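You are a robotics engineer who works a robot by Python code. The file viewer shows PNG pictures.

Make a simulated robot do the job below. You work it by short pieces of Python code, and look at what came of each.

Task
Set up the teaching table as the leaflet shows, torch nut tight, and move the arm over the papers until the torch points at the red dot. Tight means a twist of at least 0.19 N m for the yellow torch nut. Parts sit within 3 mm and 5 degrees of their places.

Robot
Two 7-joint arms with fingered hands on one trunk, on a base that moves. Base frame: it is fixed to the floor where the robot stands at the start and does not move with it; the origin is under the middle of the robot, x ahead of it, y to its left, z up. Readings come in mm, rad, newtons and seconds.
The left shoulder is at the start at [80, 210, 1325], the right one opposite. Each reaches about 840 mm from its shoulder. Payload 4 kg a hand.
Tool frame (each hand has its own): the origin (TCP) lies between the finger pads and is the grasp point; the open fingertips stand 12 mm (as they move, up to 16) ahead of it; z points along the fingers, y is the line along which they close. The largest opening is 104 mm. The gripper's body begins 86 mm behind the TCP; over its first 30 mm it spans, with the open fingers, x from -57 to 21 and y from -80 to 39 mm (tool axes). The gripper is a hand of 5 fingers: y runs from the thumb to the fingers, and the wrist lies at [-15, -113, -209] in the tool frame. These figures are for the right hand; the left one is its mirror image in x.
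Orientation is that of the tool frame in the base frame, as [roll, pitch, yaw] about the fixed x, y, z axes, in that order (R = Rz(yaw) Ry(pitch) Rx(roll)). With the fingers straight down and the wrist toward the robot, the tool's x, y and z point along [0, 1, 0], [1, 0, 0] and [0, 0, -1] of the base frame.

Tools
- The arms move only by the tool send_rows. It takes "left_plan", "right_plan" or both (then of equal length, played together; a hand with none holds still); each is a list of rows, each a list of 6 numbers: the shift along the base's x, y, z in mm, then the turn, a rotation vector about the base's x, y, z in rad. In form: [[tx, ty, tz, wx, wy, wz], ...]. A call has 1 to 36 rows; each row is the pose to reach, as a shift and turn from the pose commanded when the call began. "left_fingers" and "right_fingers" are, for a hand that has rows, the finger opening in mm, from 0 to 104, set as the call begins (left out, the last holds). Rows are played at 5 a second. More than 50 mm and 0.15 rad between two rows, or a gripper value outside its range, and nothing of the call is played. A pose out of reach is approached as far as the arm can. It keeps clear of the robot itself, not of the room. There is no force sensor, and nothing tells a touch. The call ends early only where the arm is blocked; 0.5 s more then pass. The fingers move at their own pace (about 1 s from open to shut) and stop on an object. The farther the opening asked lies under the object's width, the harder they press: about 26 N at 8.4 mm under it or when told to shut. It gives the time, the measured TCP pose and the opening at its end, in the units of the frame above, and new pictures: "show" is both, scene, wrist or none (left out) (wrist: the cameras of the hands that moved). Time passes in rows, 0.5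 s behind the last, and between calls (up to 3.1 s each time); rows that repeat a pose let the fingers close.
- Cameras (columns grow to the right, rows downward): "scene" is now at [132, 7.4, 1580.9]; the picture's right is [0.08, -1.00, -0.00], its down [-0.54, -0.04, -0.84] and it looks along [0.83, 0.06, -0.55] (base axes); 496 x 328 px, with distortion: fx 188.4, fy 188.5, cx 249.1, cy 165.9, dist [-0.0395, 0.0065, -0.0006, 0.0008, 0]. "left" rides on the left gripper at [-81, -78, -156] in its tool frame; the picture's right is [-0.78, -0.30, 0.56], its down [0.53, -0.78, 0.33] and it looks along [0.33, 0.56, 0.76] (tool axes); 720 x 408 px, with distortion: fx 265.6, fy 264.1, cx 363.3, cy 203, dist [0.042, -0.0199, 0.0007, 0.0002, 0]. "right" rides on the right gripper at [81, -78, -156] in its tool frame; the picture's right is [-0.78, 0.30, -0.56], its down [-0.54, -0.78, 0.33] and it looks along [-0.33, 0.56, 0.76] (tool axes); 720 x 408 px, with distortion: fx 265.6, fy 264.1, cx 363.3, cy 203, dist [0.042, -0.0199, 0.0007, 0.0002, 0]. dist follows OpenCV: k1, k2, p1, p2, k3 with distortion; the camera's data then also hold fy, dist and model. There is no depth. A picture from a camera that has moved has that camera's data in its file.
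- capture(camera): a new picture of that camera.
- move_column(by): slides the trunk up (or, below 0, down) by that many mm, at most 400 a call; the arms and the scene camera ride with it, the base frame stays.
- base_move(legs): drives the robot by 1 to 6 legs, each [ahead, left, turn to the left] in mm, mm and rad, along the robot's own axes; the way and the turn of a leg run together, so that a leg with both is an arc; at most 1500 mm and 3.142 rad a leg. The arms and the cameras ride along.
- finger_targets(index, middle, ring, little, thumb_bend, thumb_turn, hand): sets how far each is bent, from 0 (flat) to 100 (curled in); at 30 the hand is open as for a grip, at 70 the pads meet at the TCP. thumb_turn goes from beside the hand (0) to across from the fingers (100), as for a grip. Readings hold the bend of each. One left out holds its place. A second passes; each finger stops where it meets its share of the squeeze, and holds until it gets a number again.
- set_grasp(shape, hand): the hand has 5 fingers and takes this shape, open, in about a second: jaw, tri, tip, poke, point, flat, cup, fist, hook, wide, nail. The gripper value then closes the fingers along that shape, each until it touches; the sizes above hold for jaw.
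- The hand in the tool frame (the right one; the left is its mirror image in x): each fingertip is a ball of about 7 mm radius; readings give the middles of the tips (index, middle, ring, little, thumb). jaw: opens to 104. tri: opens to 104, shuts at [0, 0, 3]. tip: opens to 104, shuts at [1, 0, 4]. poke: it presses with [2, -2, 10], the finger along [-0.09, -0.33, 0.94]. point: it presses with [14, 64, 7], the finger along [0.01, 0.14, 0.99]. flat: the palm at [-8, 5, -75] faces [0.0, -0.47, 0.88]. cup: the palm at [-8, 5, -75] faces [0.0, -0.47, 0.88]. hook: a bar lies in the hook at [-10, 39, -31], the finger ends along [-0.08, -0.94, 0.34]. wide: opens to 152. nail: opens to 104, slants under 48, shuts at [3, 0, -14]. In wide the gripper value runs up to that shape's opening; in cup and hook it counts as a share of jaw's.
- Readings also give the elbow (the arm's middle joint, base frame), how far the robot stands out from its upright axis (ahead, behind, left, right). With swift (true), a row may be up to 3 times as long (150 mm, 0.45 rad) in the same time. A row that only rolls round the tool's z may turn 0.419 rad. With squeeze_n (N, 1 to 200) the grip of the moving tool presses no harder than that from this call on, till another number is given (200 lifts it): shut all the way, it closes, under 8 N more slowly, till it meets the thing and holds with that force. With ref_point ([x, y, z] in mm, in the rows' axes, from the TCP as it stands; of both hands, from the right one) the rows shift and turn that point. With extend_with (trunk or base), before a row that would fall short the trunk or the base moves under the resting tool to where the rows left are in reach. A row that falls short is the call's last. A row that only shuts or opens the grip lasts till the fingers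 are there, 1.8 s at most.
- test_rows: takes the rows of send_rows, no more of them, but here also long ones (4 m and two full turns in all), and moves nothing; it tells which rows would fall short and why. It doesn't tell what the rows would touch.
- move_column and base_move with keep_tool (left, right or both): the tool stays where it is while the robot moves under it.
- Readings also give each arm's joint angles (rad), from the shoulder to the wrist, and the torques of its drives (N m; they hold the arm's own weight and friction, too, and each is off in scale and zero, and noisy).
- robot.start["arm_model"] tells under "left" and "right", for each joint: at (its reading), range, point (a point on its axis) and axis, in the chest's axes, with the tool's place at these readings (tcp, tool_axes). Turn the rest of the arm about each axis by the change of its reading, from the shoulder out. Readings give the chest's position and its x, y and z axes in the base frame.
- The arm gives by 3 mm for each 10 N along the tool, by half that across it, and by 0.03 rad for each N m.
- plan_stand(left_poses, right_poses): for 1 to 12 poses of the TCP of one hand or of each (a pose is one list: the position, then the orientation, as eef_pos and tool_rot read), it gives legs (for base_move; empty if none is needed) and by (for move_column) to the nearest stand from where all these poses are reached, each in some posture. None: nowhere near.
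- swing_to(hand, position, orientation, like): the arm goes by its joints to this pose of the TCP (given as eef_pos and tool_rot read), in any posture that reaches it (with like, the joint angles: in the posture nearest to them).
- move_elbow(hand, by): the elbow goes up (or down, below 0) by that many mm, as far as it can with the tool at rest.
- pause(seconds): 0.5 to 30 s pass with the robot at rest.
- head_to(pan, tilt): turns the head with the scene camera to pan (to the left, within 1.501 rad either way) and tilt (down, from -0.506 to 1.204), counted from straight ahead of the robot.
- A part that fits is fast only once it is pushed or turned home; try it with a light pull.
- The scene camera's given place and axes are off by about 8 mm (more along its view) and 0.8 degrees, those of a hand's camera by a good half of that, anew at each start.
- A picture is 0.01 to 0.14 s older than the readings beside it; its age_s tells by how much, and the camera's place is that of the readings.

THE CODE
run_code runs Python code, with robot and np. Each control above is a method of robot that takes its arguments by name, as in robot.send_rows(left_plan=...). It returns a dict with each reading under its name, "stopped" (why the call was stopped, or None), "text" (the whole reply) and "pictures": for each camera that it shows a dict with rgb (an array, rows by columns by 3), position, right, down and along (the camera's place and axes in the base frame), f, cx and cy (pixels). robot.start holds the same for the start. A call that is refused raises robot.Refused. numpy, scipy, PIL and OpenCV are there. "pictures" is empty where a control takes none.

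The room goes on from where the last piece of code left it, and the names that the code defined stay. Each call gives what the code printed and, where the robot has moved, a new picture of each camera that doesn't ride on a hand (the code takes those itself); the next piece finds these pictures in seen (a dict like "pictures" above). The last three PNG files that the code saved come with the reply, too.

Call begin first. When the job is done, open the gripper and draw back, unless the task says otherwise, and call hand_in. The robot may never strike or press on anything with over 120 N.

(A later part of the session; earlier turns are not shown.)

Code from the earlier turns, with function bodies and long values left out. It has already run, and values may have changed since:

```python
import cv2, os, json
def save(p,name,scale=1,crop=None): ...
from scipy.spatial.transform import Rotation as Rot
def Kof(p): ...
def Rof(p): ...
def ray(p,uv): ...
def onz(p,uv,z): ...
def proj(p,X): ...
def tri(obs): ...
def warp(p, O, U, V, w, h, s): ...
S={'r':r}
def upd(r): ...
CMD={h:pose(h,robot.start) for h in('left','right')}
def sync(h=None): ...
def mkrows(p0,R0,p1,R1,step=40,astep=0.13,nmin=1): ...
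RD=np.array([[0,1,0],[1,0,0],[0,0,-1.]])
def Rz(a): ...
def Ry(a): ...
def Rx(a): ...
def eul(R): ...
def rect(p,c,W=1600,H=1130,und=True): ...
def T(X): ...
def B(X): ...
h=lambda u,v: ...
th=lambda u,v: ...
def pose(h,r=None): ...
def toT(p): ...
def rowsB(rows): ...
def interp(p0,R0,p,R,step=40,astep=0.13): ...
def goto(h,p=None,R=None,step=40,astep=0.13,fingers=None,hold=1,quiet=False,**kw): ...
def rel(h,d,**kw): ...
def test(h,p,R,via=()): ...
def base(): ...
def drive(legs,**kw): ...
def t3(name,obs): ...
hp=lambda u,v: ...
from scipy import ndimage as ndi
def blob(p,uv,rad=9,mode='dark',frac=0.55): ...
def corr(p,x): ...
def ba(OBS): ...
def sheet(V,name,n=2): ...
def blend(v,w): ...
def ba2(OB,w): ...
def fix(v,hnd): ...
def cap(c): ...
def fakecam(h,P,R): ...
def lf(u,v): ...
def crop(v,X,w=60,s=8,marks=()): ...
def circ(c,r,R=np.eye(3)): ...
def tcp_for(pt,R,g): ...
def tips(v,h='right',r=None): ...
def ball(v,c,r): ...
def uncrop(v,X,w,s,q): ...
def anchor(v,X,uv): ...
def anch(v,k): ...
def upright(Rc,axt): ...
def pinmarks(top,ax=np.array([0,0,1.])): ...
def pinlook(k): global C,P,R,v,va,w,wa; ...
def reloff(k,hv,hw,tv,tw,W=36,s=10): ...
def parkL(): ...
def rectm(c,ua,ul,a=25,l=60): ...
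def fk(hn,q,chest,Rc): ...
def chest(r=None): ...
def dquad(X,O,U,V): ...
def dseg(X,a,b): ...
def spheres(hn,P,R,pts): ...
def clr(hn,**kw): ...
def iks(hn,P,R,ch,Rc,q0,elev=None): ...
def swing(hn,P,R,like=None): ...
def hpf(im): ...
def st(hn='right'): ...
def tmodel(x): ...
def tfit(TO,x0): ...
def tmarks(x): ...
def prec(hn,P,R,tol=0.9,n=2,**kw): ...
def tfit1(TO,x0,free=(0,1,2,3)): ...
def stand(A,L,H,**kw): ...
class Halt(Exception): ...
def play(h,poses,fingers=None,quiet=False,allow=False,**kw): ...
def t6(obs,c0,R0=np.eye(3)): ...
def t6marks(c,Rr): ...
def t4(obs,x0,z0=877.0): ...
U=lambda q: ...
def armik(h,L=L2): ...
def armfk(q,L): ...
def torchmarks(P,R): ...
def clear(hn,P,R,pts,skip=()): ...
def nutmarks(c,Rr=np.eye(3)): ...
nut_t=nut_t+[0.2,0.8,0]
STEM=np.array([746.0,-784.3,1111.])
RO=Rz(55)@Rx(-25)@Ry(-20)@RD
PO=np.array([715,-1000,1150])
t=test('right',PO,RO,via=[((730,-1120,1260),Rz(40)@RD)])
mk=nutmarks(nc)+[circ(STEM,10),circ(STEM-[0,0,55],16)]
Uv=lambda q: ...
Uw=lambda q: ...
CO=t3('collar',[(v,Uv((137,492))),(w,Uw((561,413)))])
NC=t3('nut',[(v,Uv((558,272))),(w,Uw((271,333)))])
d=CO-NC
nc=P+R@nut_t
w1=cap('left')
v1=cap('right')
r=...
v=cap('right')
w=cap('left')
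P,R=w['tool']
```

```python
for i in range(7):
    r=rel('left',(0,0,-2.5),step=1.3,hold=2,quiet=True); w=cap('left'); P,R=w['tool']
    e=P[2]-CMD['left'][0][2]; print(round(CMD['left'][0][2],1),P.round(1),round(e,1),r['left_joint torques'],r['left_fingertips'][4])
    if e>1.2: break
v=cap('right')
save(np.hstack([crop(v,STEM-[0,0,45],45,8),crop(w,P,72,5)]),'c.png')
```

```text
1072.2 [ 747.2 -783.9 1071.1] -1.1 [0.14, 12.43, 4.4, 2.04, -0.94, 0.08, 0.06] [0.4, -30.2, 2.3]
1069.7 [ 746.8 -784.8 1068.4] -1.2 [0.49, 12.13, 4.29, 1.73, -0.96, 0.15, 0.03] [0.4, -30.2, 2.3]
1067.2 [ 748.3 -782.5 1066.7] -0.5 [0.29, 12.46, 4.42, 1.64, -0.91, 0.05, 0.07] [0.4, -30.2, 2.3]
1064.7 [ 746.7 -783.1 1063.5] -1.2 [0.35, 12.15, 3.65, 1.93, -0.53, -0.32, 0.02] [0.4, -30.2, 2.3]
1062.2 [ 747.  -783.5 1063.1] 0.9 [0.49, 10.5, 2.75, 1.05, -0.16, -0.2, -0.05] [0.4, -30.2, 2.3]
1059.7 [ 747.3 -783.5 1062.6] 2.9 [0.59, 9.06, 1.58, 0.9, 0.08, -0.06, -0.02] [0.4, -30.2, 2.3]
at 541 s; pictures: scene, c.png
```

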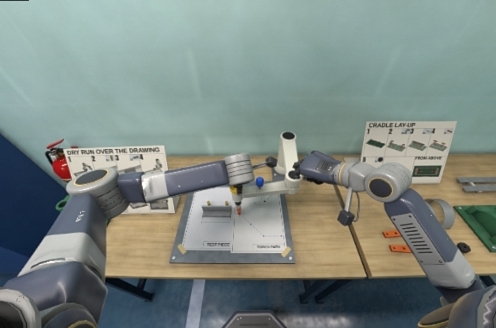

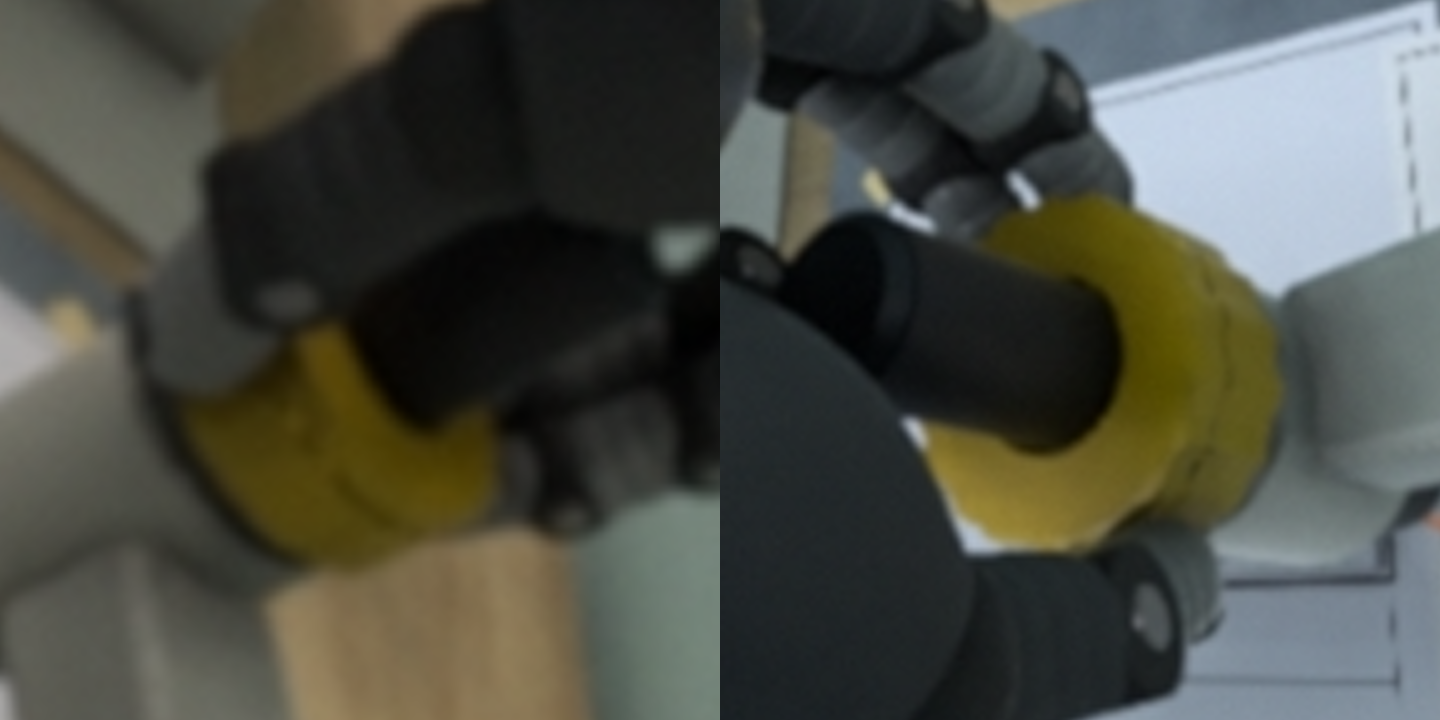

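```python
rel('left',(0,0,1.0),hold=1,quiet=True)
NT=np.array([0.3,-1.2,0]); AX=CMD['left'][0]+CMD['left'][1]@NT; YAW=20.
def turn(to,dz=0,step=5,hold=1,**kw):
    global YAW,AX
    n=max(1,int(np.ceil(abs(to-YAW)/step))); ps_=[]
    for i in range(1,n+1):
        Rr=Rz(YAW+(to-YAW)*i/n)@RD; ps_.append((AX+[0,0,dz*i/n]-Rr@NT,Rr))
    r=play('left',ps_+[ps_[-1]]*hold,quiet=True,**kw); YAW=to; AX=AX+[0,0,dz]
    w=cap('left'); P,R=w['tool']; er=Rot.from_matrix(R@CMD['left'][1].T).as_rotvec()
    print('yaw',to,'axis',(P+R@NT).round(1),'ez %.1f'%(P[2]-CMD['left'][0][2]),'er',(er*1000).round(),'tq',r['left_joint torques'],'x',[r['left_fingertips'][i][0] for i in(0,1,4)],'w',r['left_grip_width'])
    return w
W=[cap('left')]
for y in(5,-10,-25,-40,-55): W.append(turn(y,-0.1))
st('left'); v=cap('right')
save(np.hstack([crop(v,STEM-[0,0,45],45,8),crop(W[-1],W[-1]['tool'][0],72,5)]),'c.png')
```

```text
yaw 5 axis [ 746.3 -783.  1063. ] ez 2.4 er [3. 1. 2.] tq [0.64, 9.59, 2.22, 1.7, -0.09, -0.22, -0.06] x [-9.7, 8.8, -1.8] w 39.8
yaw -10 axis [ 746.2 -782.7 1062.3] ez 1.8 er [2. 2. 3.] tq [0.22, 9.82, 2.31, 0.75, -0.05, -0.01, -0.1] x [-9.7, 9.1, -0.7] w 39.8
yaw -25 axis [ 745.5 -782.6 1062.9] ez 2.5 er [-0. -4.  4.] tq [0.78, 9.42, 2.31, 1.58, -0.06, -0.05, -0.05] x [-9.7, 9.1, 0.6] w 39.8
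yaw -40 axis [ 746.4 -783.  1062.2] ez 1.9 er [-3.  1.  0.] tq [0.84, 10.67, 3.26, 0.5, -0.28, 0.23, -0.05] x [-9.7, 9.1, 0.6] w 39.8
yaw -55 axis [ 746.7 -783.1 1061.7] ez 1.5 er [-2. -2.  0.] tq [0.78, 10.26, 1.95, 0.74, -0.03, -0.52, -0.09] x [-9.7, 9.1, 0.6] w 39.8
  elbow [ 524. -433. 1312.] [ 0.65  1.38 -1.71  1.53  1.42 -0.77 -0.07] trunk 1366.1 {'leaflet': (265, 'wrist'), 'wall': (301, 'hand'), 'table': (219, 'hand'), 'stand': (313, 'elbow'), 'torch': (12, 'hand'), 'knob': (15, 'hand'), 'tarm': (48, 'hand')}
at 547 s; pictures: scene, c.png
```

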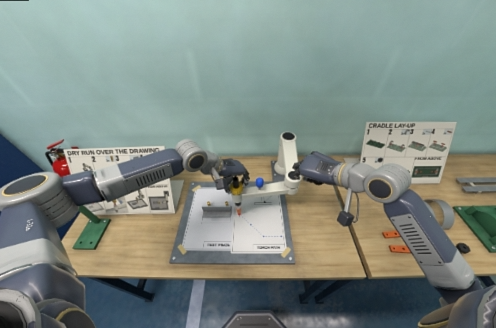

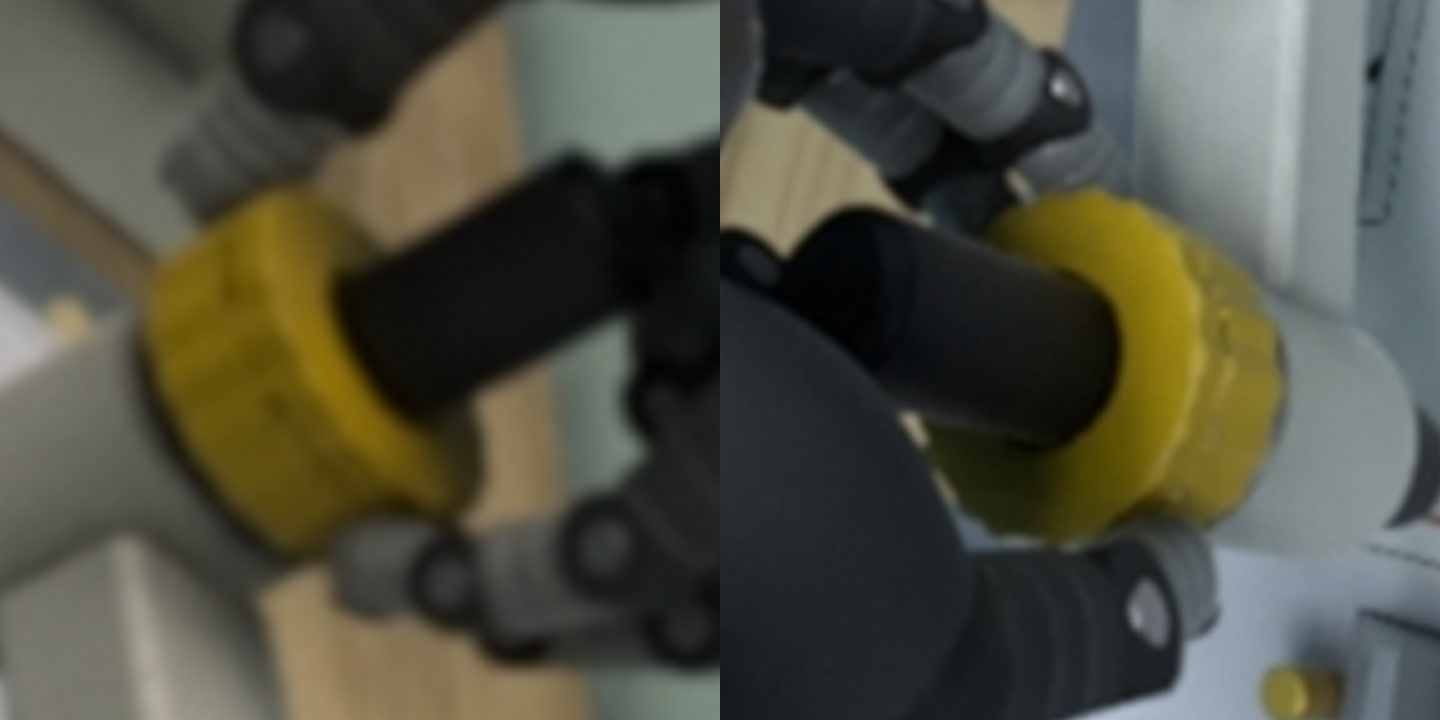

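```python
rel('right',(-10,-35,0),quiet=True)
def regrip(y0,sq=12,z=None):
    global AX
    goto('left',fingers=60,hold=3,quiet=True)
    if z is not None: AX[2]=z
    w=turn(y0,step=8,hold=2)
    P,R=w['tool']; e=np.array([746.6,-783.5])-(P+R@NT)[:2]
    if np.linalg.norm(e)>1.2: AX[:2]+=e*.6; turn(y0)
    r=goto('left',fingers=0,hold=5,squeeze_n=sq,quiet=True); return turn(y0,hold=0)
W=[regrip(45,z=1062)]; V=[cap('right')]
for y in(25,5,-15,-35,-50): W.append(turn(y,-0.25))
V.append(cap('right'))
save(np.vstack([np.hstack([crop(x,STEM-[0,0,50],40,9) for x in V]),np.hstack([crop(x,x['tool'][0],72,5) for x in (W[0],W[-1])])]),'c.png')
```

```text
yaw 45 axis [ 746.5 -782.8 1060.6] ez -1.4 er [-3.  3.  1.] tq [0.41, 13.54, 3.72, 1.99, -0.85, -0.16, 0.01] x [-9.0, 8.5, 0.0] w 60.8
yaw 45 axis [ 746.7 -782.6 1060.5] ez -1.5 er [-3.  2.  0.] tq [-0.1, 13.31, 4.0, 1.91, -0.81, -0.18, 0.0] x [-9.5, 7.6, -0.4] w 38.6
yaw 25 axis [ 745.3 -783.9 1060.9] ez -0.9 er [3. 0. 2.] tq [0.54, 12.33, 3.3, 1.77, -0.69, -0.12, -0.02] x [-9.5, 7.6, -0.4] w 38.7
yaw 5 axis [ 745.7 -783.4 1061.1] ez -0.4 er [ 1. -1. -0.] tq [1.46, 12.38, 4.0, 1.64, -0.69, -0.3, -0.1] x [-9.5, 7.6, -0.4] w 38.6
yaw -15 axis [ 746.9 -783.6 1059.9] ez -1.4 er [3. 5. 5.] tq [0.97, 12.03, 4.49, 1.34, -0.68, 0.21, -0.06] x [-9.5, 7.6, -0.4] w 38.6
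yaw -35 axis [ 746.7 -782.6 1060.3] ez -0.7 er [ 2.  3. -1.] tq [1.12, 11.95, 4.83, 1.75, -0.39, 0.31, 0.03] x [-9.7, 7.6, -0.2] w 38.4
yaw -50 axis [ 745.4 -782.3 1060.9] ez 0.2 er [-4. -2.  1.] tq [1.25, 11.97, 5.25, 1.53, -0.06, 0.6, -0.03] x [-9.7, 7.6, 1.2] w 38.3
at 562 s; pictures: scene, c.png
```

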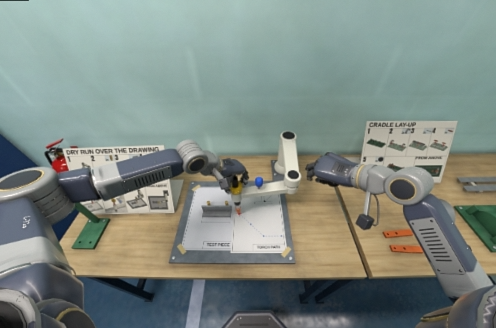

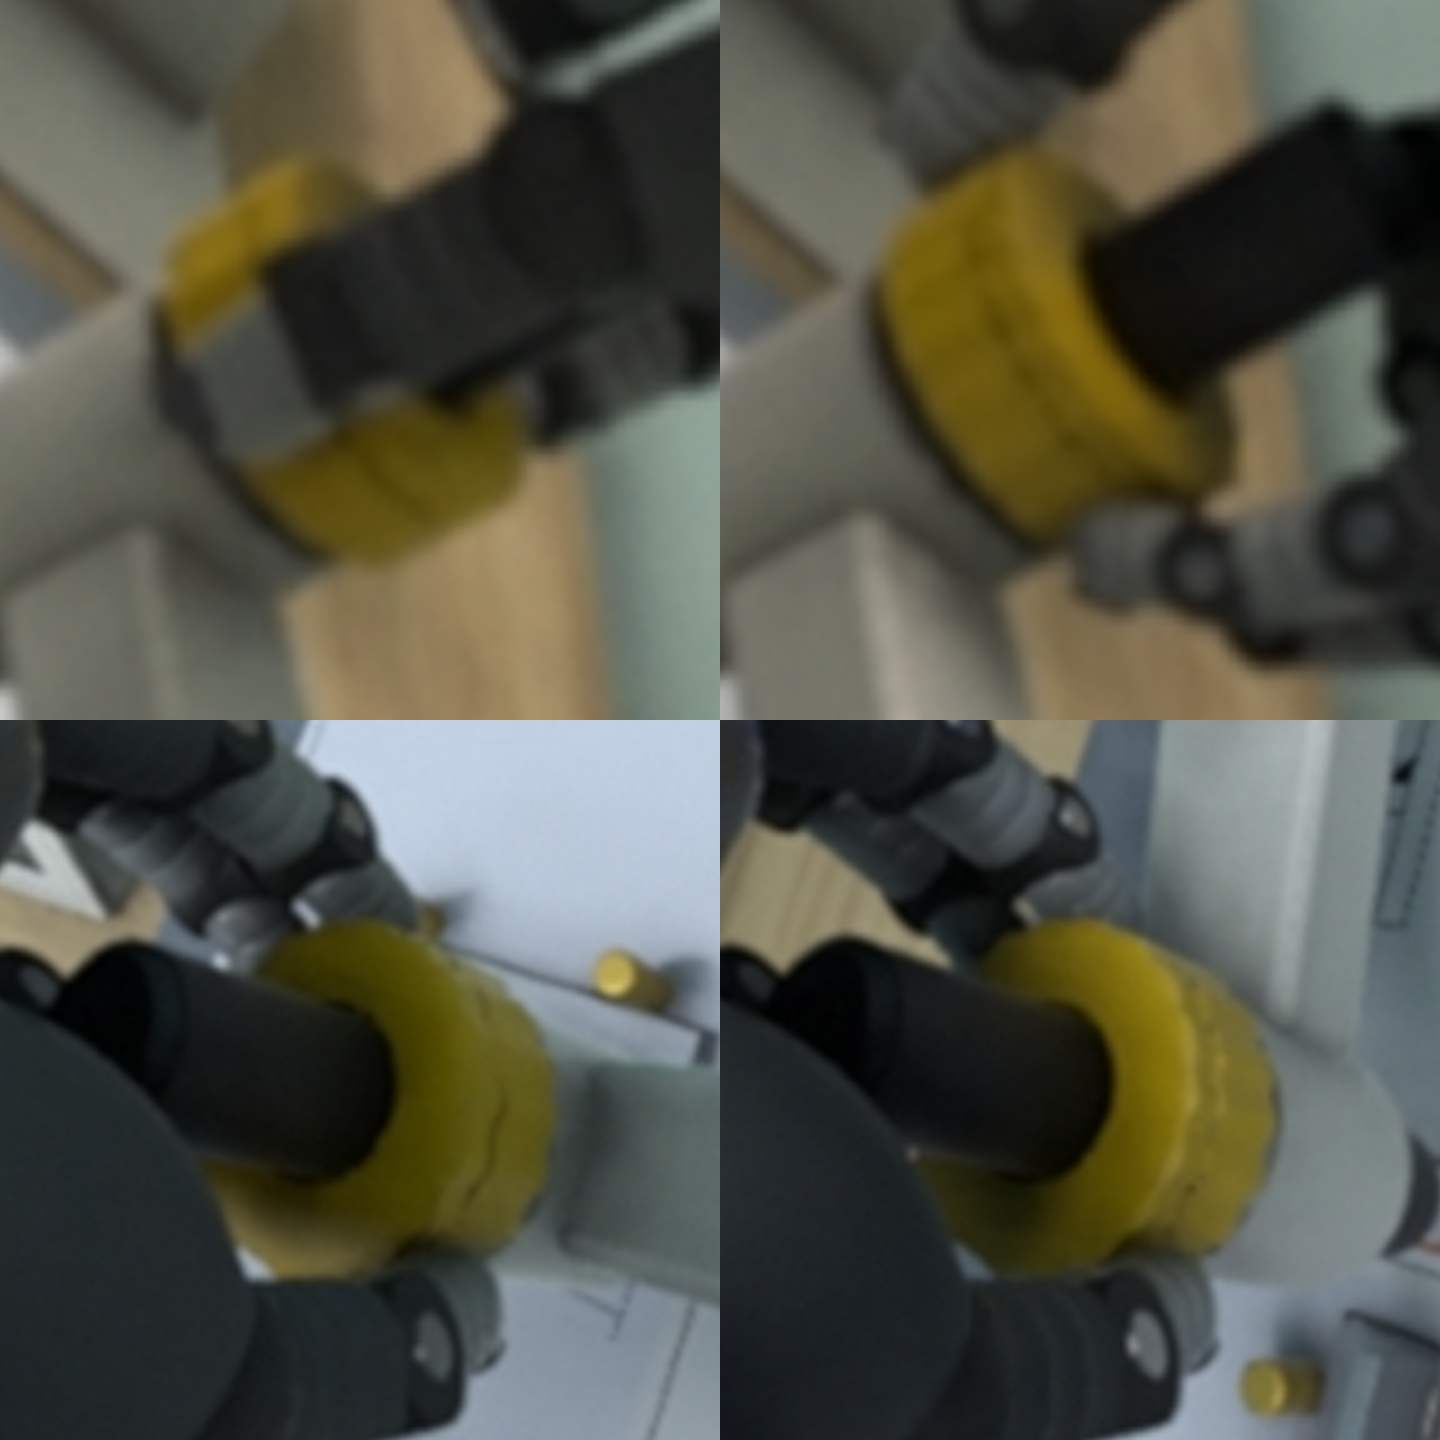

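```python
def ycent(v):
    uv=proj(v,STEM-[0,0,52])[0]; x0,y0=int(round(UV0[0]))-40,int(round(UV0[1]))-40
    im=v['rgb'][y0:y0+80,x0:x0+80].astype(float); sat=(im[...,0]-im[...,2])/(im[...,0]+im[...,2]+10)
    wgt=np.clip((sat-.4)/.15,0,1); return np.array(ndi.center_of_mass(wgt))[::-1].round(2),round(wgt.sum())
UV0=proj(V[-1],STEM-[0,0,52])[0]; print(ycent(V[-1]),'1 mm down =',proj(V[-1],STEM-[0,0,53])[0]-UV0)
def tight():
    r=S['r']; return r['left_joint torques'][6]<-0.2
def stroke(sq=12):
    z=AX[2]+0.6
    W=[regrip(45,sq,z)]
    for y in(30,15,0,-15,-32,-50):
        W.append(turn(y,-0.2))
        if tight(): print('TORQUE UP'); return W,True
    return W,False
for k in range(2):
    W,done=stroke(); v=cap('right'); print('nut px',ycent(v))
    if done: break
save(np.hstack([crop(x,STEM-[0,0,50],40,9) for x in (V[-1],v)]),'c.png')
```

```text
(array([35.2 , 37.69]), 879) 1 mm down = [-0.629  0.362]
yaw 45 axis [ 746.4 -782.8 1060.1] ez -1.3 er [-3. -0.  3.] tq [0.28, 13.3, 3.62, 1.67, -0.78, -0.2, 0.01] x [-9.2, 8.7, -0.3] w 60.1
yaw 45 axis [ 746.8 -782.6 1059.7] ez -1.6 er [-3. -1. -1.] tq [-0.03, 12.77, 3.81, 1.72, -0.61, -0.27, 0.07] x [-9.6, 9.1, -0.3] w 38.1
yaw 30 axis [ 746.3 -782.  1059.8] ez -1.4 er [-3.  5.  6.] tq [0.54, 12.45, 4.31, 1.78, -0.99, -0.09, -0.03] x [-9.6, 9.1, -1.1] w 38.1
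yaw 15 axis [ 746.3 -783.7 1059.3] ez -1.6 er [2. 4. 6.] tq [0.43, 12.28, 4.9, 1.42, -1.16, -0.03, 0.1] x [-9.0, 9.1, 0.4] w 38.0
yaw 0 axis [ 745.5 -783.6 1059.8] ez -0.9 er [4. 3. 4.] tq [0.48, 11.82, 4.9, 1.02, -1.02, 0.07, 0.01] x [-9.0, 9.0, -1.1] w 37.0
yaw -15 axis [ 746.1 -783.2 1059.7] ez -0.9 er [-1.  3.  4.] tq [0.57, 11.21, 4.49, 1.04, -0.81, 0.35, 0.04] x [-9.0, 8.4, -0.7] w 37.9
yaw -32 axis [ 745.6 -781.9 1058.9] ez -1.5 er [-3.  5.  3.] tq [-0.1, 11.67, 4.63, 1.04, -0.44, 0.62, 0.07] x [-9.0, 8.4, -0.7] w 38.0
yaw -50 axis [ 746.6 -781.7 1059.2] ez -1.0 er [3. 5. 5.] tq [-0.69, 11.7, 5.34, 1.02, 0.0, 1.25, 0.03] x [-7.3, 8.4, -0.7] w 38.1
nut px (array([36.44, 39.44]), 842)
yaw 45 axis [ 746.3 -782.9 1059.3] ez -1.4 er [-2.  2. -3.] tq [0.56, 13.51, 4.03, 1.1, -0.8, -0.16, 0.05] x [-9.3, 8.3, 0.3] w 60.6
yaw 45 axis [ 746.2 -783.5 1059.3] ez -1.4 er [-3.  1. -2.] tq [-0.01, 13.0, 3.8, 1.42, -0.62, -0.21, 0.03] x [-9.2, 7.8, -0.2] w 39.0
yaw 30 axis [ 746.  -782.4 1059.8] ez -0.8 er [ 3. -1. -2.] tq [0.64, 12.98, 4.36, 1.52, -1.09, -0.15, -0.02] x [-8.6, 7.5, 0.2] w 38.8
yaw 15 axis [ 745.5 -782.3 1058.9] ez -1.4 er [1. 4. 6.] tq [-0.05, 12.11, 4.72, 1.61, -0.84, 0.31, 0.12] x [-8.6, 8.4, 0.2] w 38.7
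yaw 0 axis [ 745.4 -782.2 1059.7] ez -0.5 er [-1.  6.  6.] tq [0.37, 11.53, 5.03, 1.67, -1.05, 0.61, 0.13] x [-8.6, 8.4, 0.2] w 38.6
yaw -15 axis [ 746.  -782.7 1059. ] ez -1.0 er [1. 3. 5.] tq [-0.14, 11.52, 4.88, 1.44, -0.68, 0.61, 0.12] x [-8.6, 8.4, 0.2] w 38.4
yaw -32 axis [ 746.6 -782.4 1059.4] ez -0.4 er [2. 2. 6.] tq [-0.08, 11.99, 5.95, 0.91, -0.57, 1.14, 0.04] x [-8.6, 8.4, 0.2] w 38.4
yaw -50 axis [ 746.5 -782.4 1058.7] ez -0.8 er [0. 5. 5.] tq [-0.85, 11.58, 4.8, 0.96, -0.02, 0.84, 0.09] x [-8.6, 8.4, 0.2] w 38.4
nut px (array([36.6 , 39.89]), 837)
at 593 s; pictures: scene, c.png
```

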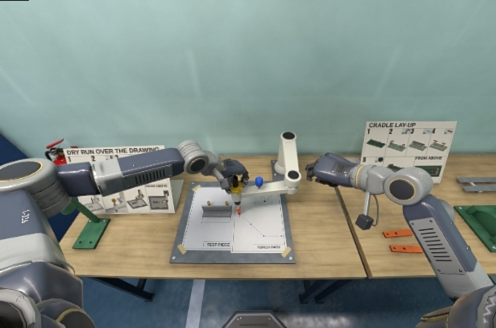

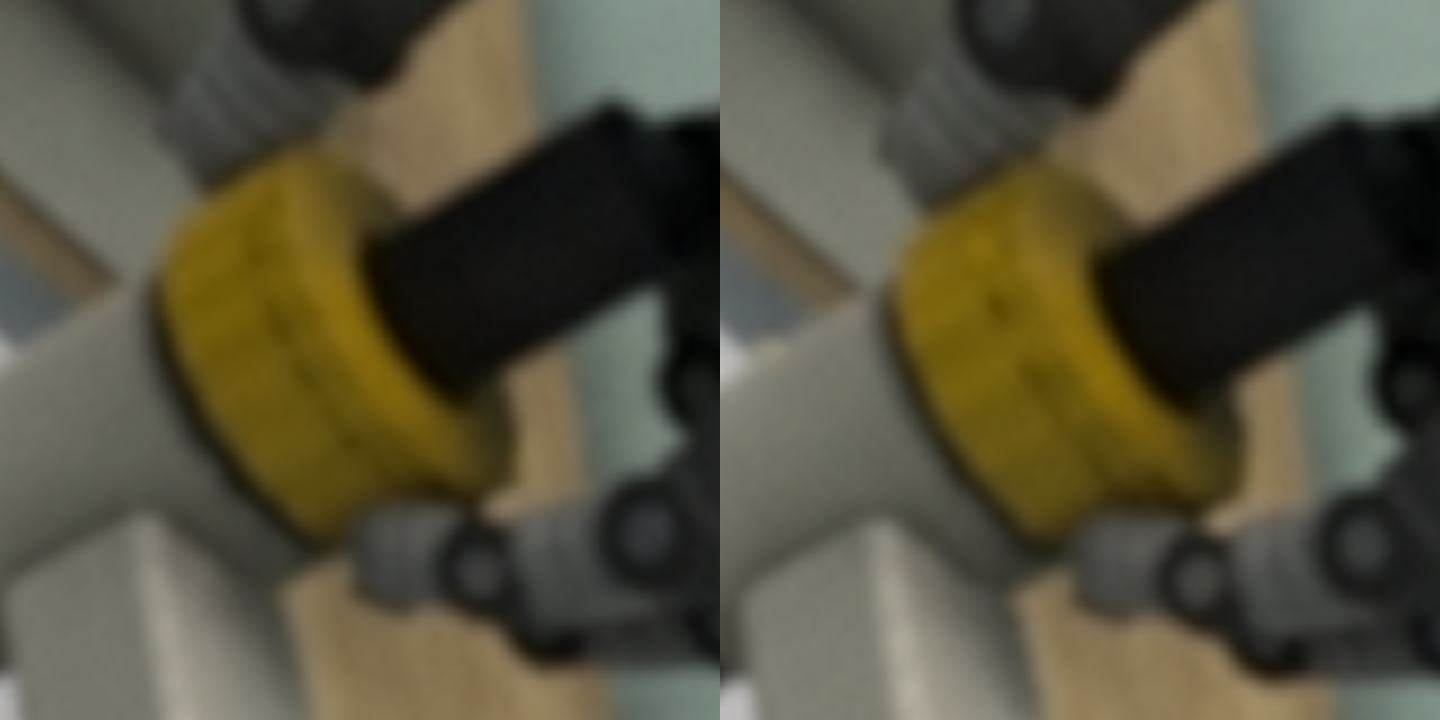

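```python
import inspect
print(AX,YAW,NT)
print(pose('left'), pose('right'))
print(S['r']['text'])
```

```text
[ 744.449 -783.832 1059.55 ] -50 [ 0.3 -1.2  0. ]
(array([ 747.367, -783.362, 1059.2  ]), array([[ 0.762,  0.647, -0.006],
       [ 0.647, -0.762,  0.001],
       [-0.004, -0.005, -1.   ]])) (array([  706.054, -1032.483,  1150.9  ]), array([[-0.742,  0.42 ,  0.522],
       [ 0.519,  0.853,  0.053],
       [-0.423,  0.31 , -0.851]]))
time: 592.9
left_eef_pos: [940.7, -536.0, 1059.2]
left_tool_rot: [-3.137, 0.004, 0.995]
left_grip_width: 38.4
left_shape: tri
left_bend: [56.0, 55.0, 100.0, 100.0, 54.0, 100.0]
left_fingertips: [[-8.6, 25.2, 3.6], [8.4, 26.3, 4.1], [24.8, -5.2, -64.5], [37.4, -5.8, -71.7], [0.2, -28.5, 2.5]]
left_joint angles: [0.625, 1.473, -1.81, 1.557, 1.393, -0.691, 0.134]
left_joint torques: [-0.85, 11.58, 4.8, 0.96, -0.02, 0.84, 0.09]
left_elbow: [634.6, -267.1, 1338.8]
right_eef_pos: [972.6, -786.5, 1150.9]
right_tool_rot: [2.792, 0.437, 2.822]
right_grip_width: 3.8
right_shape: tri
right_bend: [67.0, 68.0, 95.0, 96.0, 69.0, 100.0]
right_fingertips: [[8.4, 10.1, 4.0], [-9.4, 10.1, 3.7], [-24.7, -7.7, -54.2], [-36.0, -8.7, -61.4], [0.9, -10.3, 3.2]]
right_joint angles: [1.388, 0.824, -1.351, 2.028, 1.227, -1.014, -0.822]
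right_joint torques: [0.4, 7.43, 3.77, 3.65, 0.28, 1.25, 0.04]
right_elbow: [669.7, -1118.7, 1156.7]
left joints allow a turn about the tool's z of: [2.618, -3.142]
trunk travel left (down, up): [-738.0, 102.0]
robot x, y, heading: [453.6, -738.4, 0.289]
stands out: [590.0, 270.0, 470.0, 501.0]
chest position: [454.0, -738.3, 1362.8]
chest axes: [[0.9582, 0.2861, -0.002], [-0.2861, 0.9582, 0.0001], [0.002, 0.0004, 1.0]]
head pan, tilt: [0.0, 0.799]
at 593 s; pictures: none, as the robot has not moved
```

```python
vl=cap('left'); vr=cap('right')
N0=STEM-[0,0,52]
save(np.hstack([crop(vl,N0,60,6),crop(vr,N0,60,6)]),'a.png')
save(vl,'b.png',1.5); save(vr,'c.png',1.5)
```

```text
at 593 s; pictures: a.png, b.png, c.png
```

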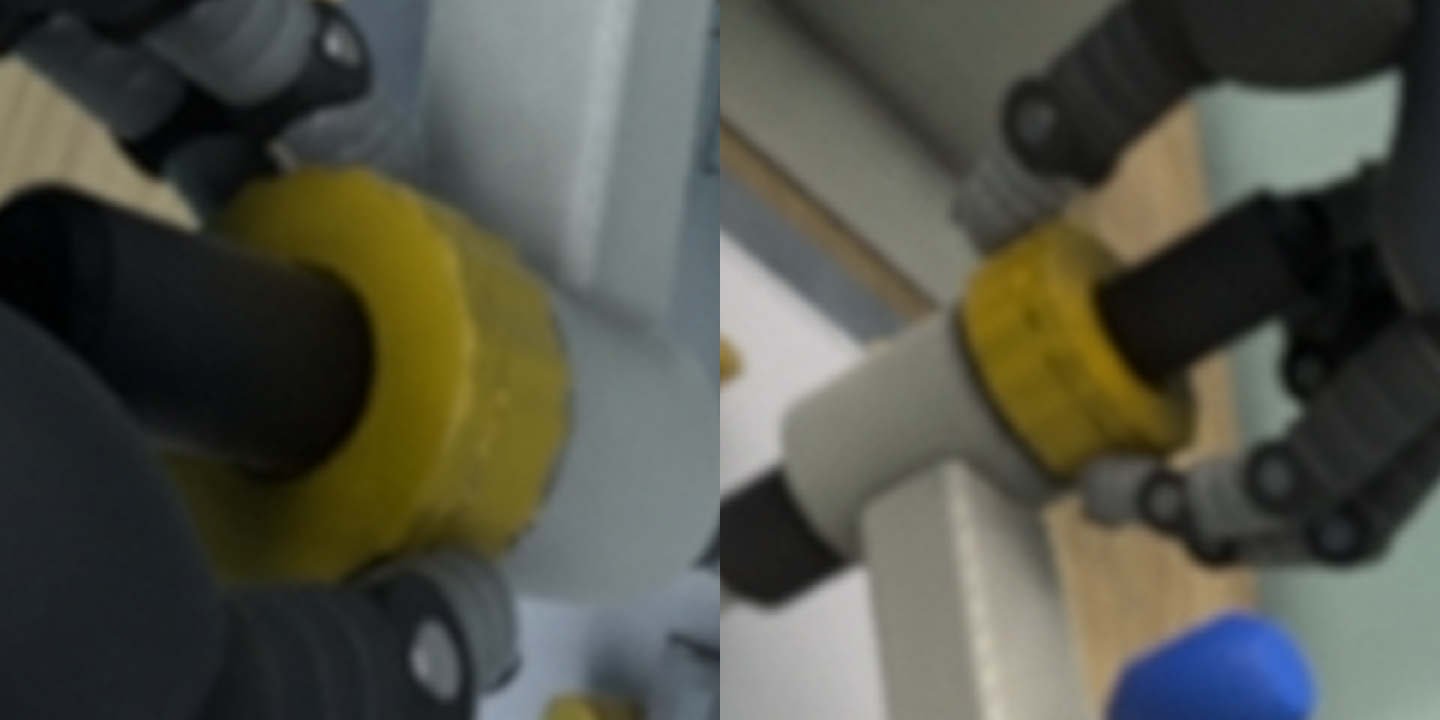

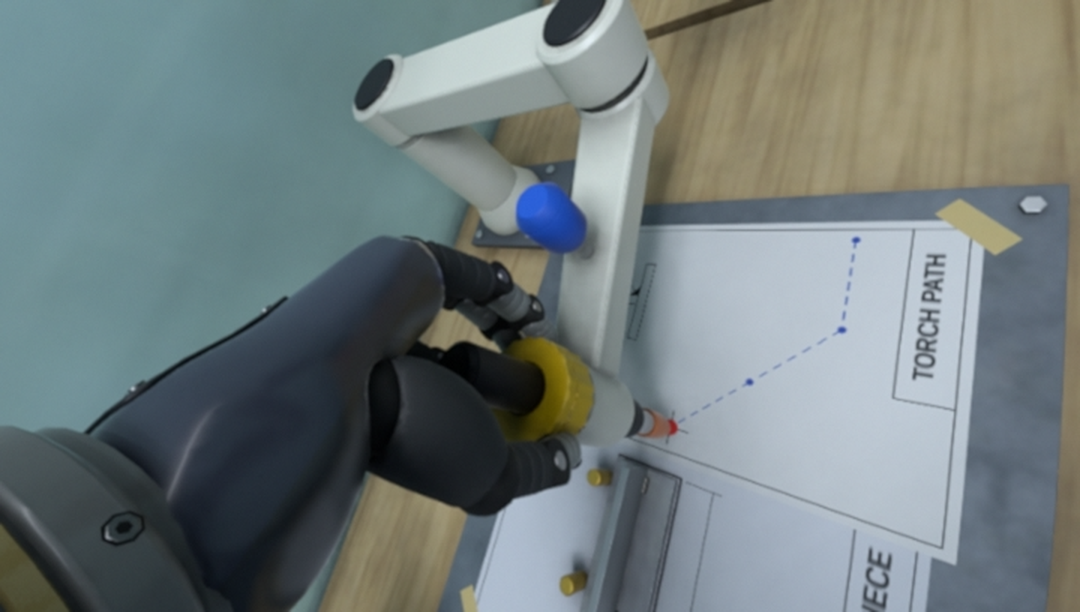

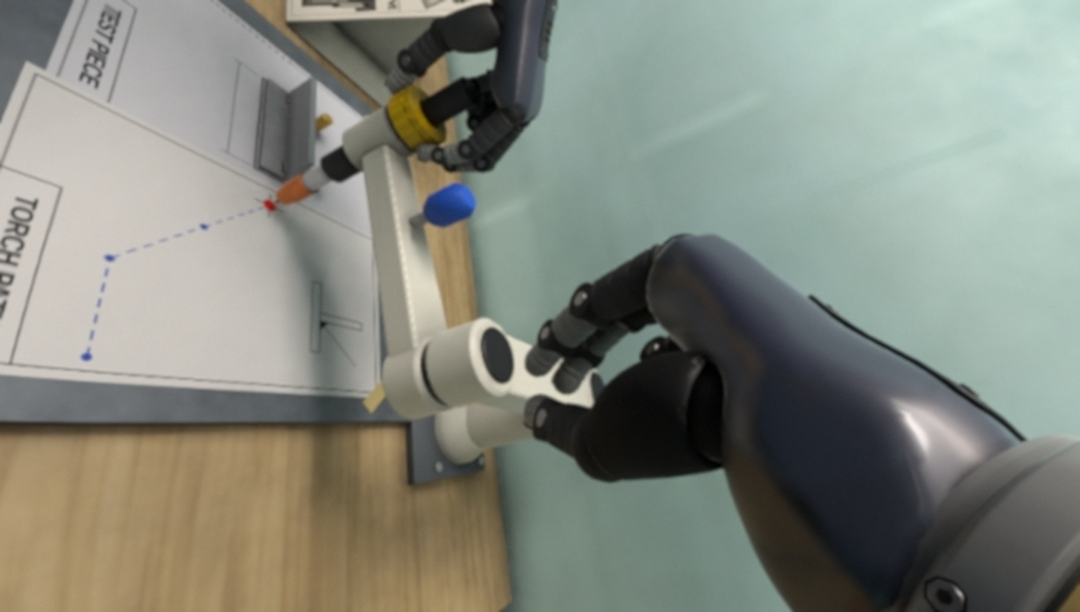

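```python
def both(): 
    return cap('left'),cap('right')
def sheet(Ws,name,w=32,s=5):
    top=np.hstack([crop(a,N0,w+16,s)[ (0):,:][:2*(w+16)*s] for a,b in Ws]); 
    bot=np.hstack([crop(b,N0,w,s) for a,b in Ws])
    top=cv2.resize(top,(bot.shape[1],int(top.shape[0]*bot.shape[1]/top.shape[1])),interpolation=cv2.INTER_AREA)
    im=np.vstack([top,bot]).astype(float); im=np.clip(255*(im/255*1.5)**0.9,0,255).astype(np.uint8)
    save(im,name)
Ws=[(vl,vr)]
w=regrip(45,12,AX[2]+0.6); Ws.append((w,cap('right')))
for y in (30,15,0):
    w=turn(y,-0.2); Ws.append((w,cap('right')))
sheet(Ws,'a.png')
```

```text
yaw 45 axis [ 745.8 -782.7 1058.5] ez -1.7 er [-3. -1.  4.] tq [0.16, 13.35, 3.75, 1.44, -0.83, -0.24, 0.01] x [-8.6, 9.3, -0.4] w 60.0
yaw 45 axis [ 746.2 -782.9 1058.7] ez -1.5 er [-2. -3.  2.] tq [-0.18, 13.24, 4.08, 1.4, -0.72, -0.12, 0.03] x [-8.5, 8.8, -0.3] w 40.4
yaw 30 axis [ 746.2 -781.7 1058.7] ez -1.2 er [ 2. -0.  3.] tq [0.64, 12.77, 3.54, 1.32, -0.88, -0.04, 0.03] x [-8.9, 8.8, -1.1] w 40.0
yaw 15 axis [ 745.7 -781.3 1059.2] ez -0.6 er [-0.  4. -0.] tq [-0.62, 12.08, 4.73, 1.55, -0.8, 0.41, 0.09] x [-8.9, 8.8, -0.2] w 39.8
yaw 0 axis [ 745.7 -782.6 1058.5] ez -1.1 er [-1.  6.  2.] tq [-0.69, 11.57, 4.69, 1.68, -0.7, 0.63, 0.16] x [-7.9, 8.8, -0.2] w 40.2
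at 604 s; pictures: scene, a.png
```

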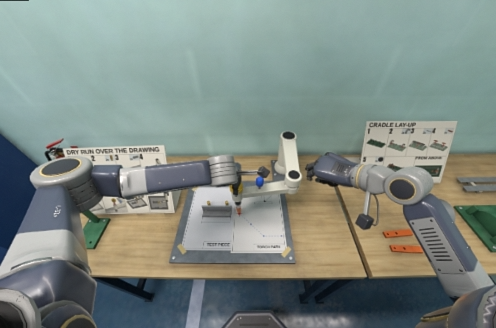

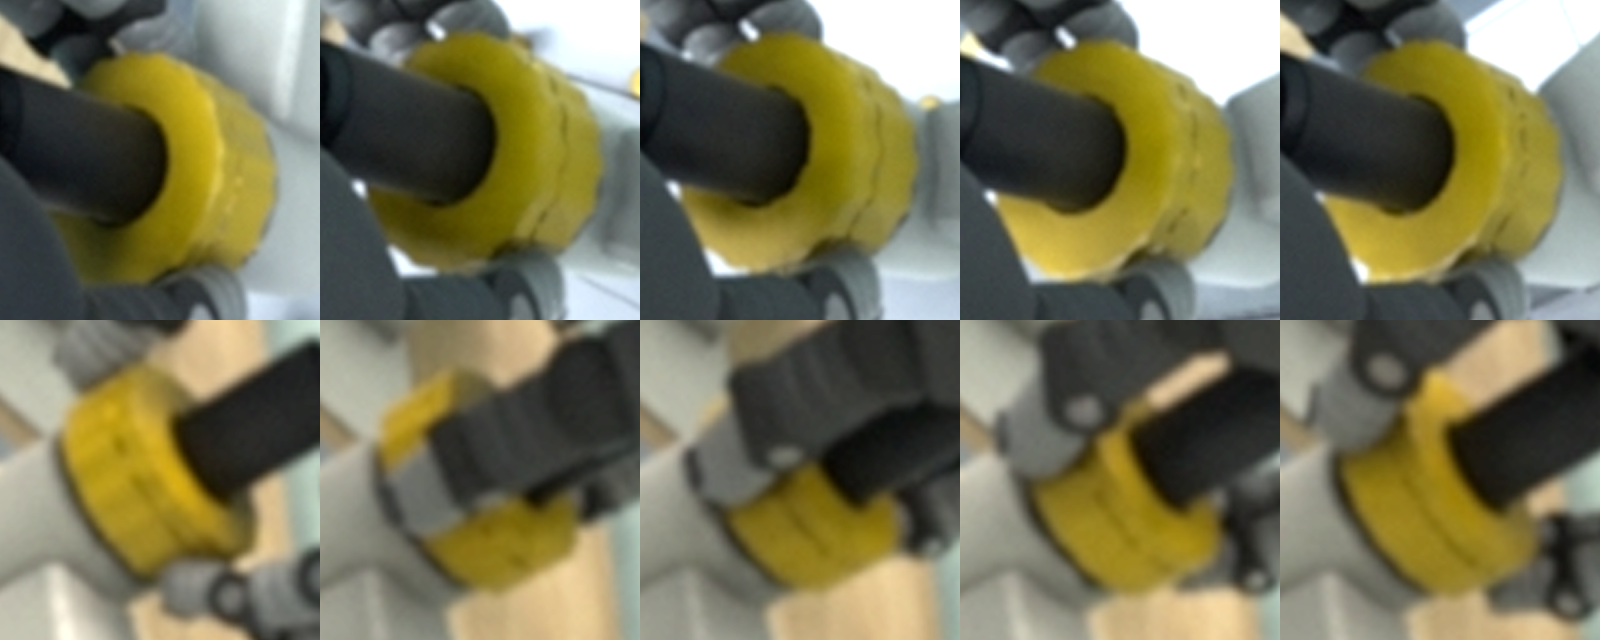

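```python
for y in (-15,-32,-50):
    w=turn(y,-0.2); Ws.append((w,cap('right')))
def hc(v,s=9):
    im=v['rgb'][215:305,335:405]
    im=cv2.resize(im,None,fx=s,fy=s,interpolation=cv2.INTER_CUBIC).astype(float)
    return np.clip(im*1.5,0,255).astype(np.uint8)
save(np.vstack([np.hstack([hc(a,6) for a,b in Ws[0:4]]),np.hstack([hc(a,6) for a,b in Ws[4:8]])]),'a.png')
am=robot.start['arm_model']['left']; print(am)
```

```text
yaw -15 axis [ 745.9 -783.2 1059.3] ez -0.0 er [-5.  2.  0.] tq [-0.05, 11.01, 4.82, 1.39, -0.68, 0.43, 0.09] x [-8.3, 7.9, -0.2] w 40.0
yaw -32 axis [ 747.3 -783.  1058.8] ez -0.4 er [-1.  5.  3.] tq [-0.12, 11.39, 4.9, 0.63, -0.47, 0.97, 0.01] x [-8.9, 9.6, -0.2] w 39.5
yaw -50 axis [ 748.  -782.8 1057.6] ez -1.4 er [0. 1. 0.] tq [-0.37, 10.88, 4.3, 0.76, -0.17, 0.93, 0.11] x [-8.9, 8.7, -0.2] w 40.1
{'at': [0.66672, 1.48528, -0.66514, 1.52664, 0.93846, -1.91707, 0.45815], 'range': [[-1.8675, 1.8675], [-1.15192, 2.16421], [-2.56563, 2.56563], [0.03491, 2.56563], [-2.86234, 2.86234], [-2.00713, 2.00713], [-3.00197, 3.00197]], 'point': [[76.1, 210.0, 70.3], [76.3, 210.0, 0.3], [146.8, 265.5, -7.2], [302.6, 403.7, -40.4], [332.1, 351.1, 36.9], [427.3, 266.3, 196.2], [469.7, 266.3, 140.5]], 'axis': [[-0.0028, 0.0, 1.0], [0.6184, -0.7859, 0.0017], [-0.7833, -0.6161, 0.0833], [0.4468, -0.651, -0.6136], [-0.4665, 0.4158, -0.7807], [-0.3518, -0.897, -0.2675], [-0.6051, -0.0002, 0.7962]], 'slides': [False, False, False, False, False, False, False], 'tcp': [541.6, 251.3, -12.6], 'tool_axes': [[-0.0004, 1.0, -0.0001], [1.0, 0.0004, 0.0041], [0.0041, -0.0001, -1.0]]}
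at 608 s; pictures: scene, a.png
```

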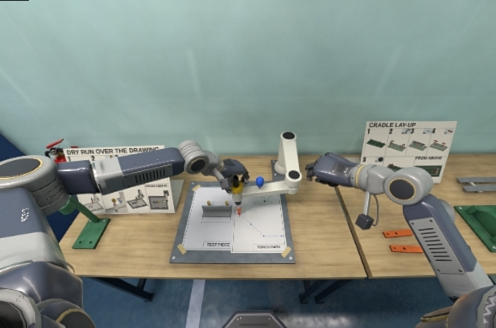

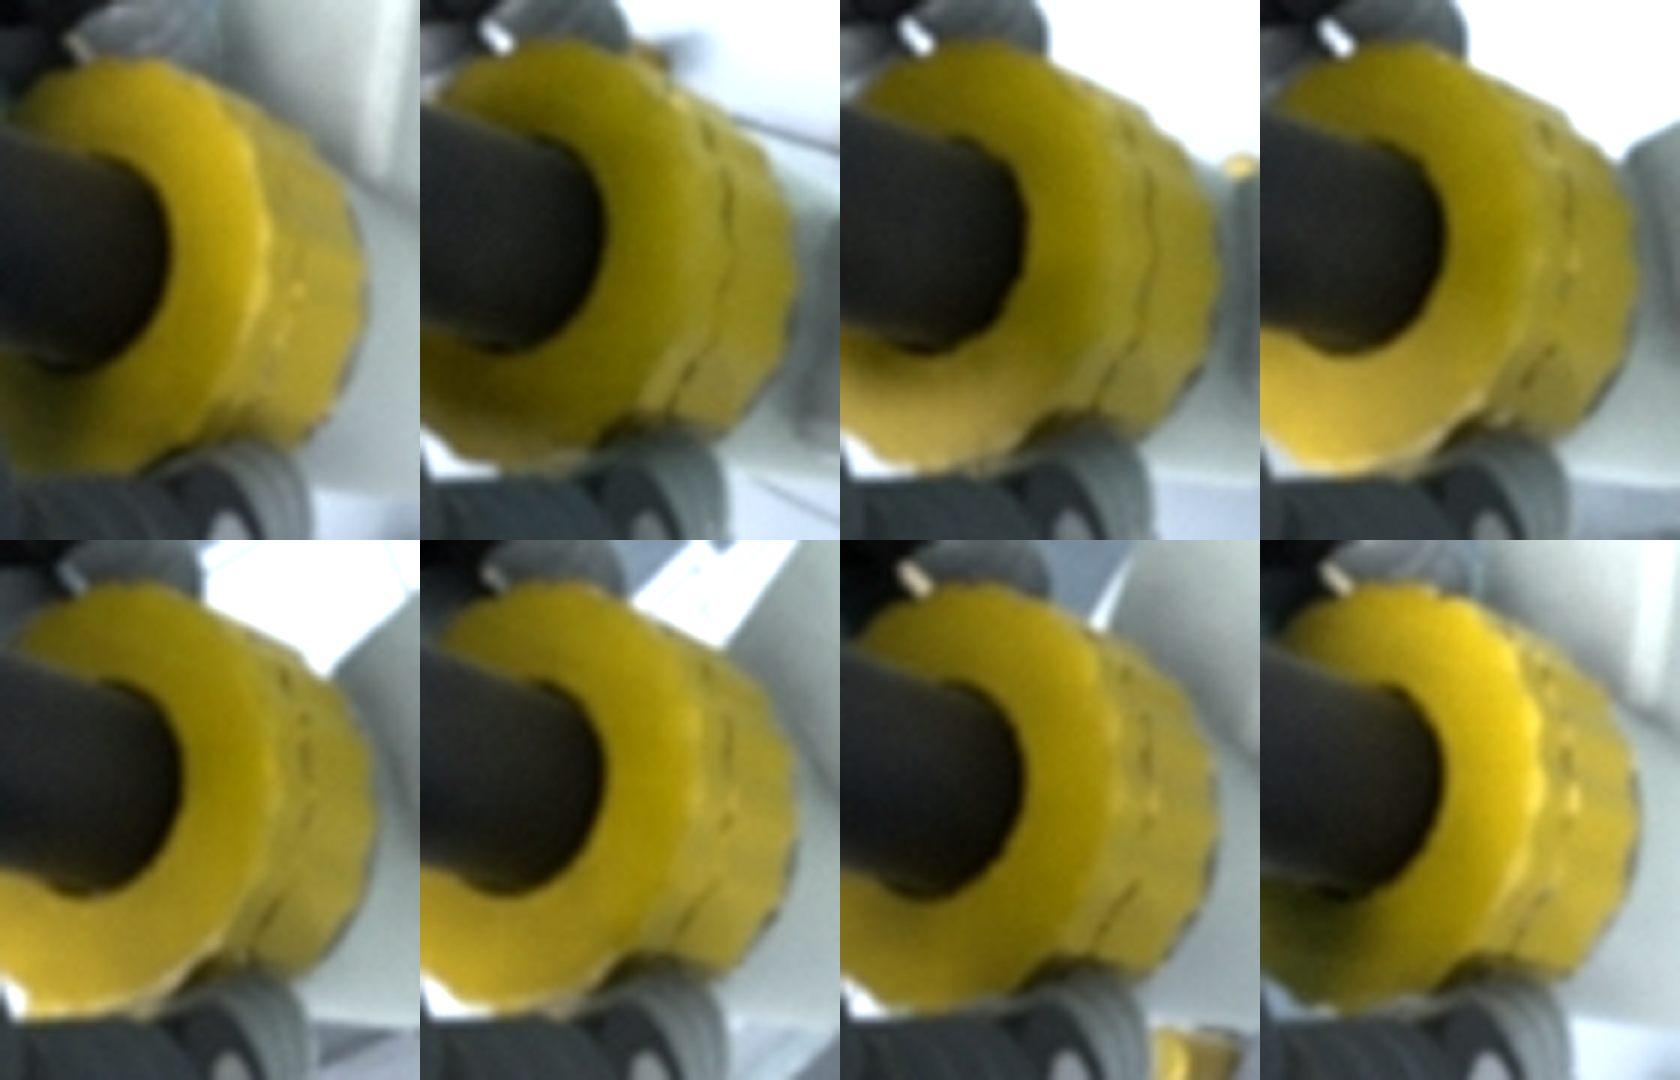

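```python
A0=Ws[0][1]; A1=Ws[-1][1]
w=turn(-50,2.0,hold=2); A2=cap('right')
w=turn(-50,2.0,hold=2); A3=cap('right')
def rc(v,s=7):
    uv=proj(A0,N0)[0]; x0,y0=int(uv[0])-32,int(uv[1])-32
    im=cv2.resize(v['rgb'][y0:y0+64,x0:x0+64],None,fx=s,fy=s,interpolation=cv2.INTER_CUBIC).astype(float)
    return np.clip(im*1.4,0,255).astype(np.uint8)
save(np.hstack([rc(v) for v in(A0,A1,A2,A3)]),'a.png')
for v in (A0,A1,A2,A3): print(ycent(v))
print(proj(A0,N0)-proj(A0,N0+[0,0,1]))
```

```text
yaw -50 axis [ 747.8 -783.3 1058.7] ez -2.2 er [-0.  3.  1.] tq [-0.07, 13.66, 7.02, 0.76, -0.03, 1.46, 0.04] x [-8.9, 8.7, -0.2] w 40.2
yaw -50 axis [ 747.6 -781.9 1058.5] ez -4.5 er [0. 2. 1.] tq [0.27, 13.97, 8.65, 0.82, -0.28, 2.2, 0.15] x [-8.9, 8.7, -0.2] w 40.1
(array([36.6 , 39.95]), 832)
(array([36.22, 42.08]), 905)
(array([36.28, 41.98]), 904)
(array([36.13, 41.93]), 899)
[[-0.63   0.362]]
at 610 s; pictures: scene, a.png
```

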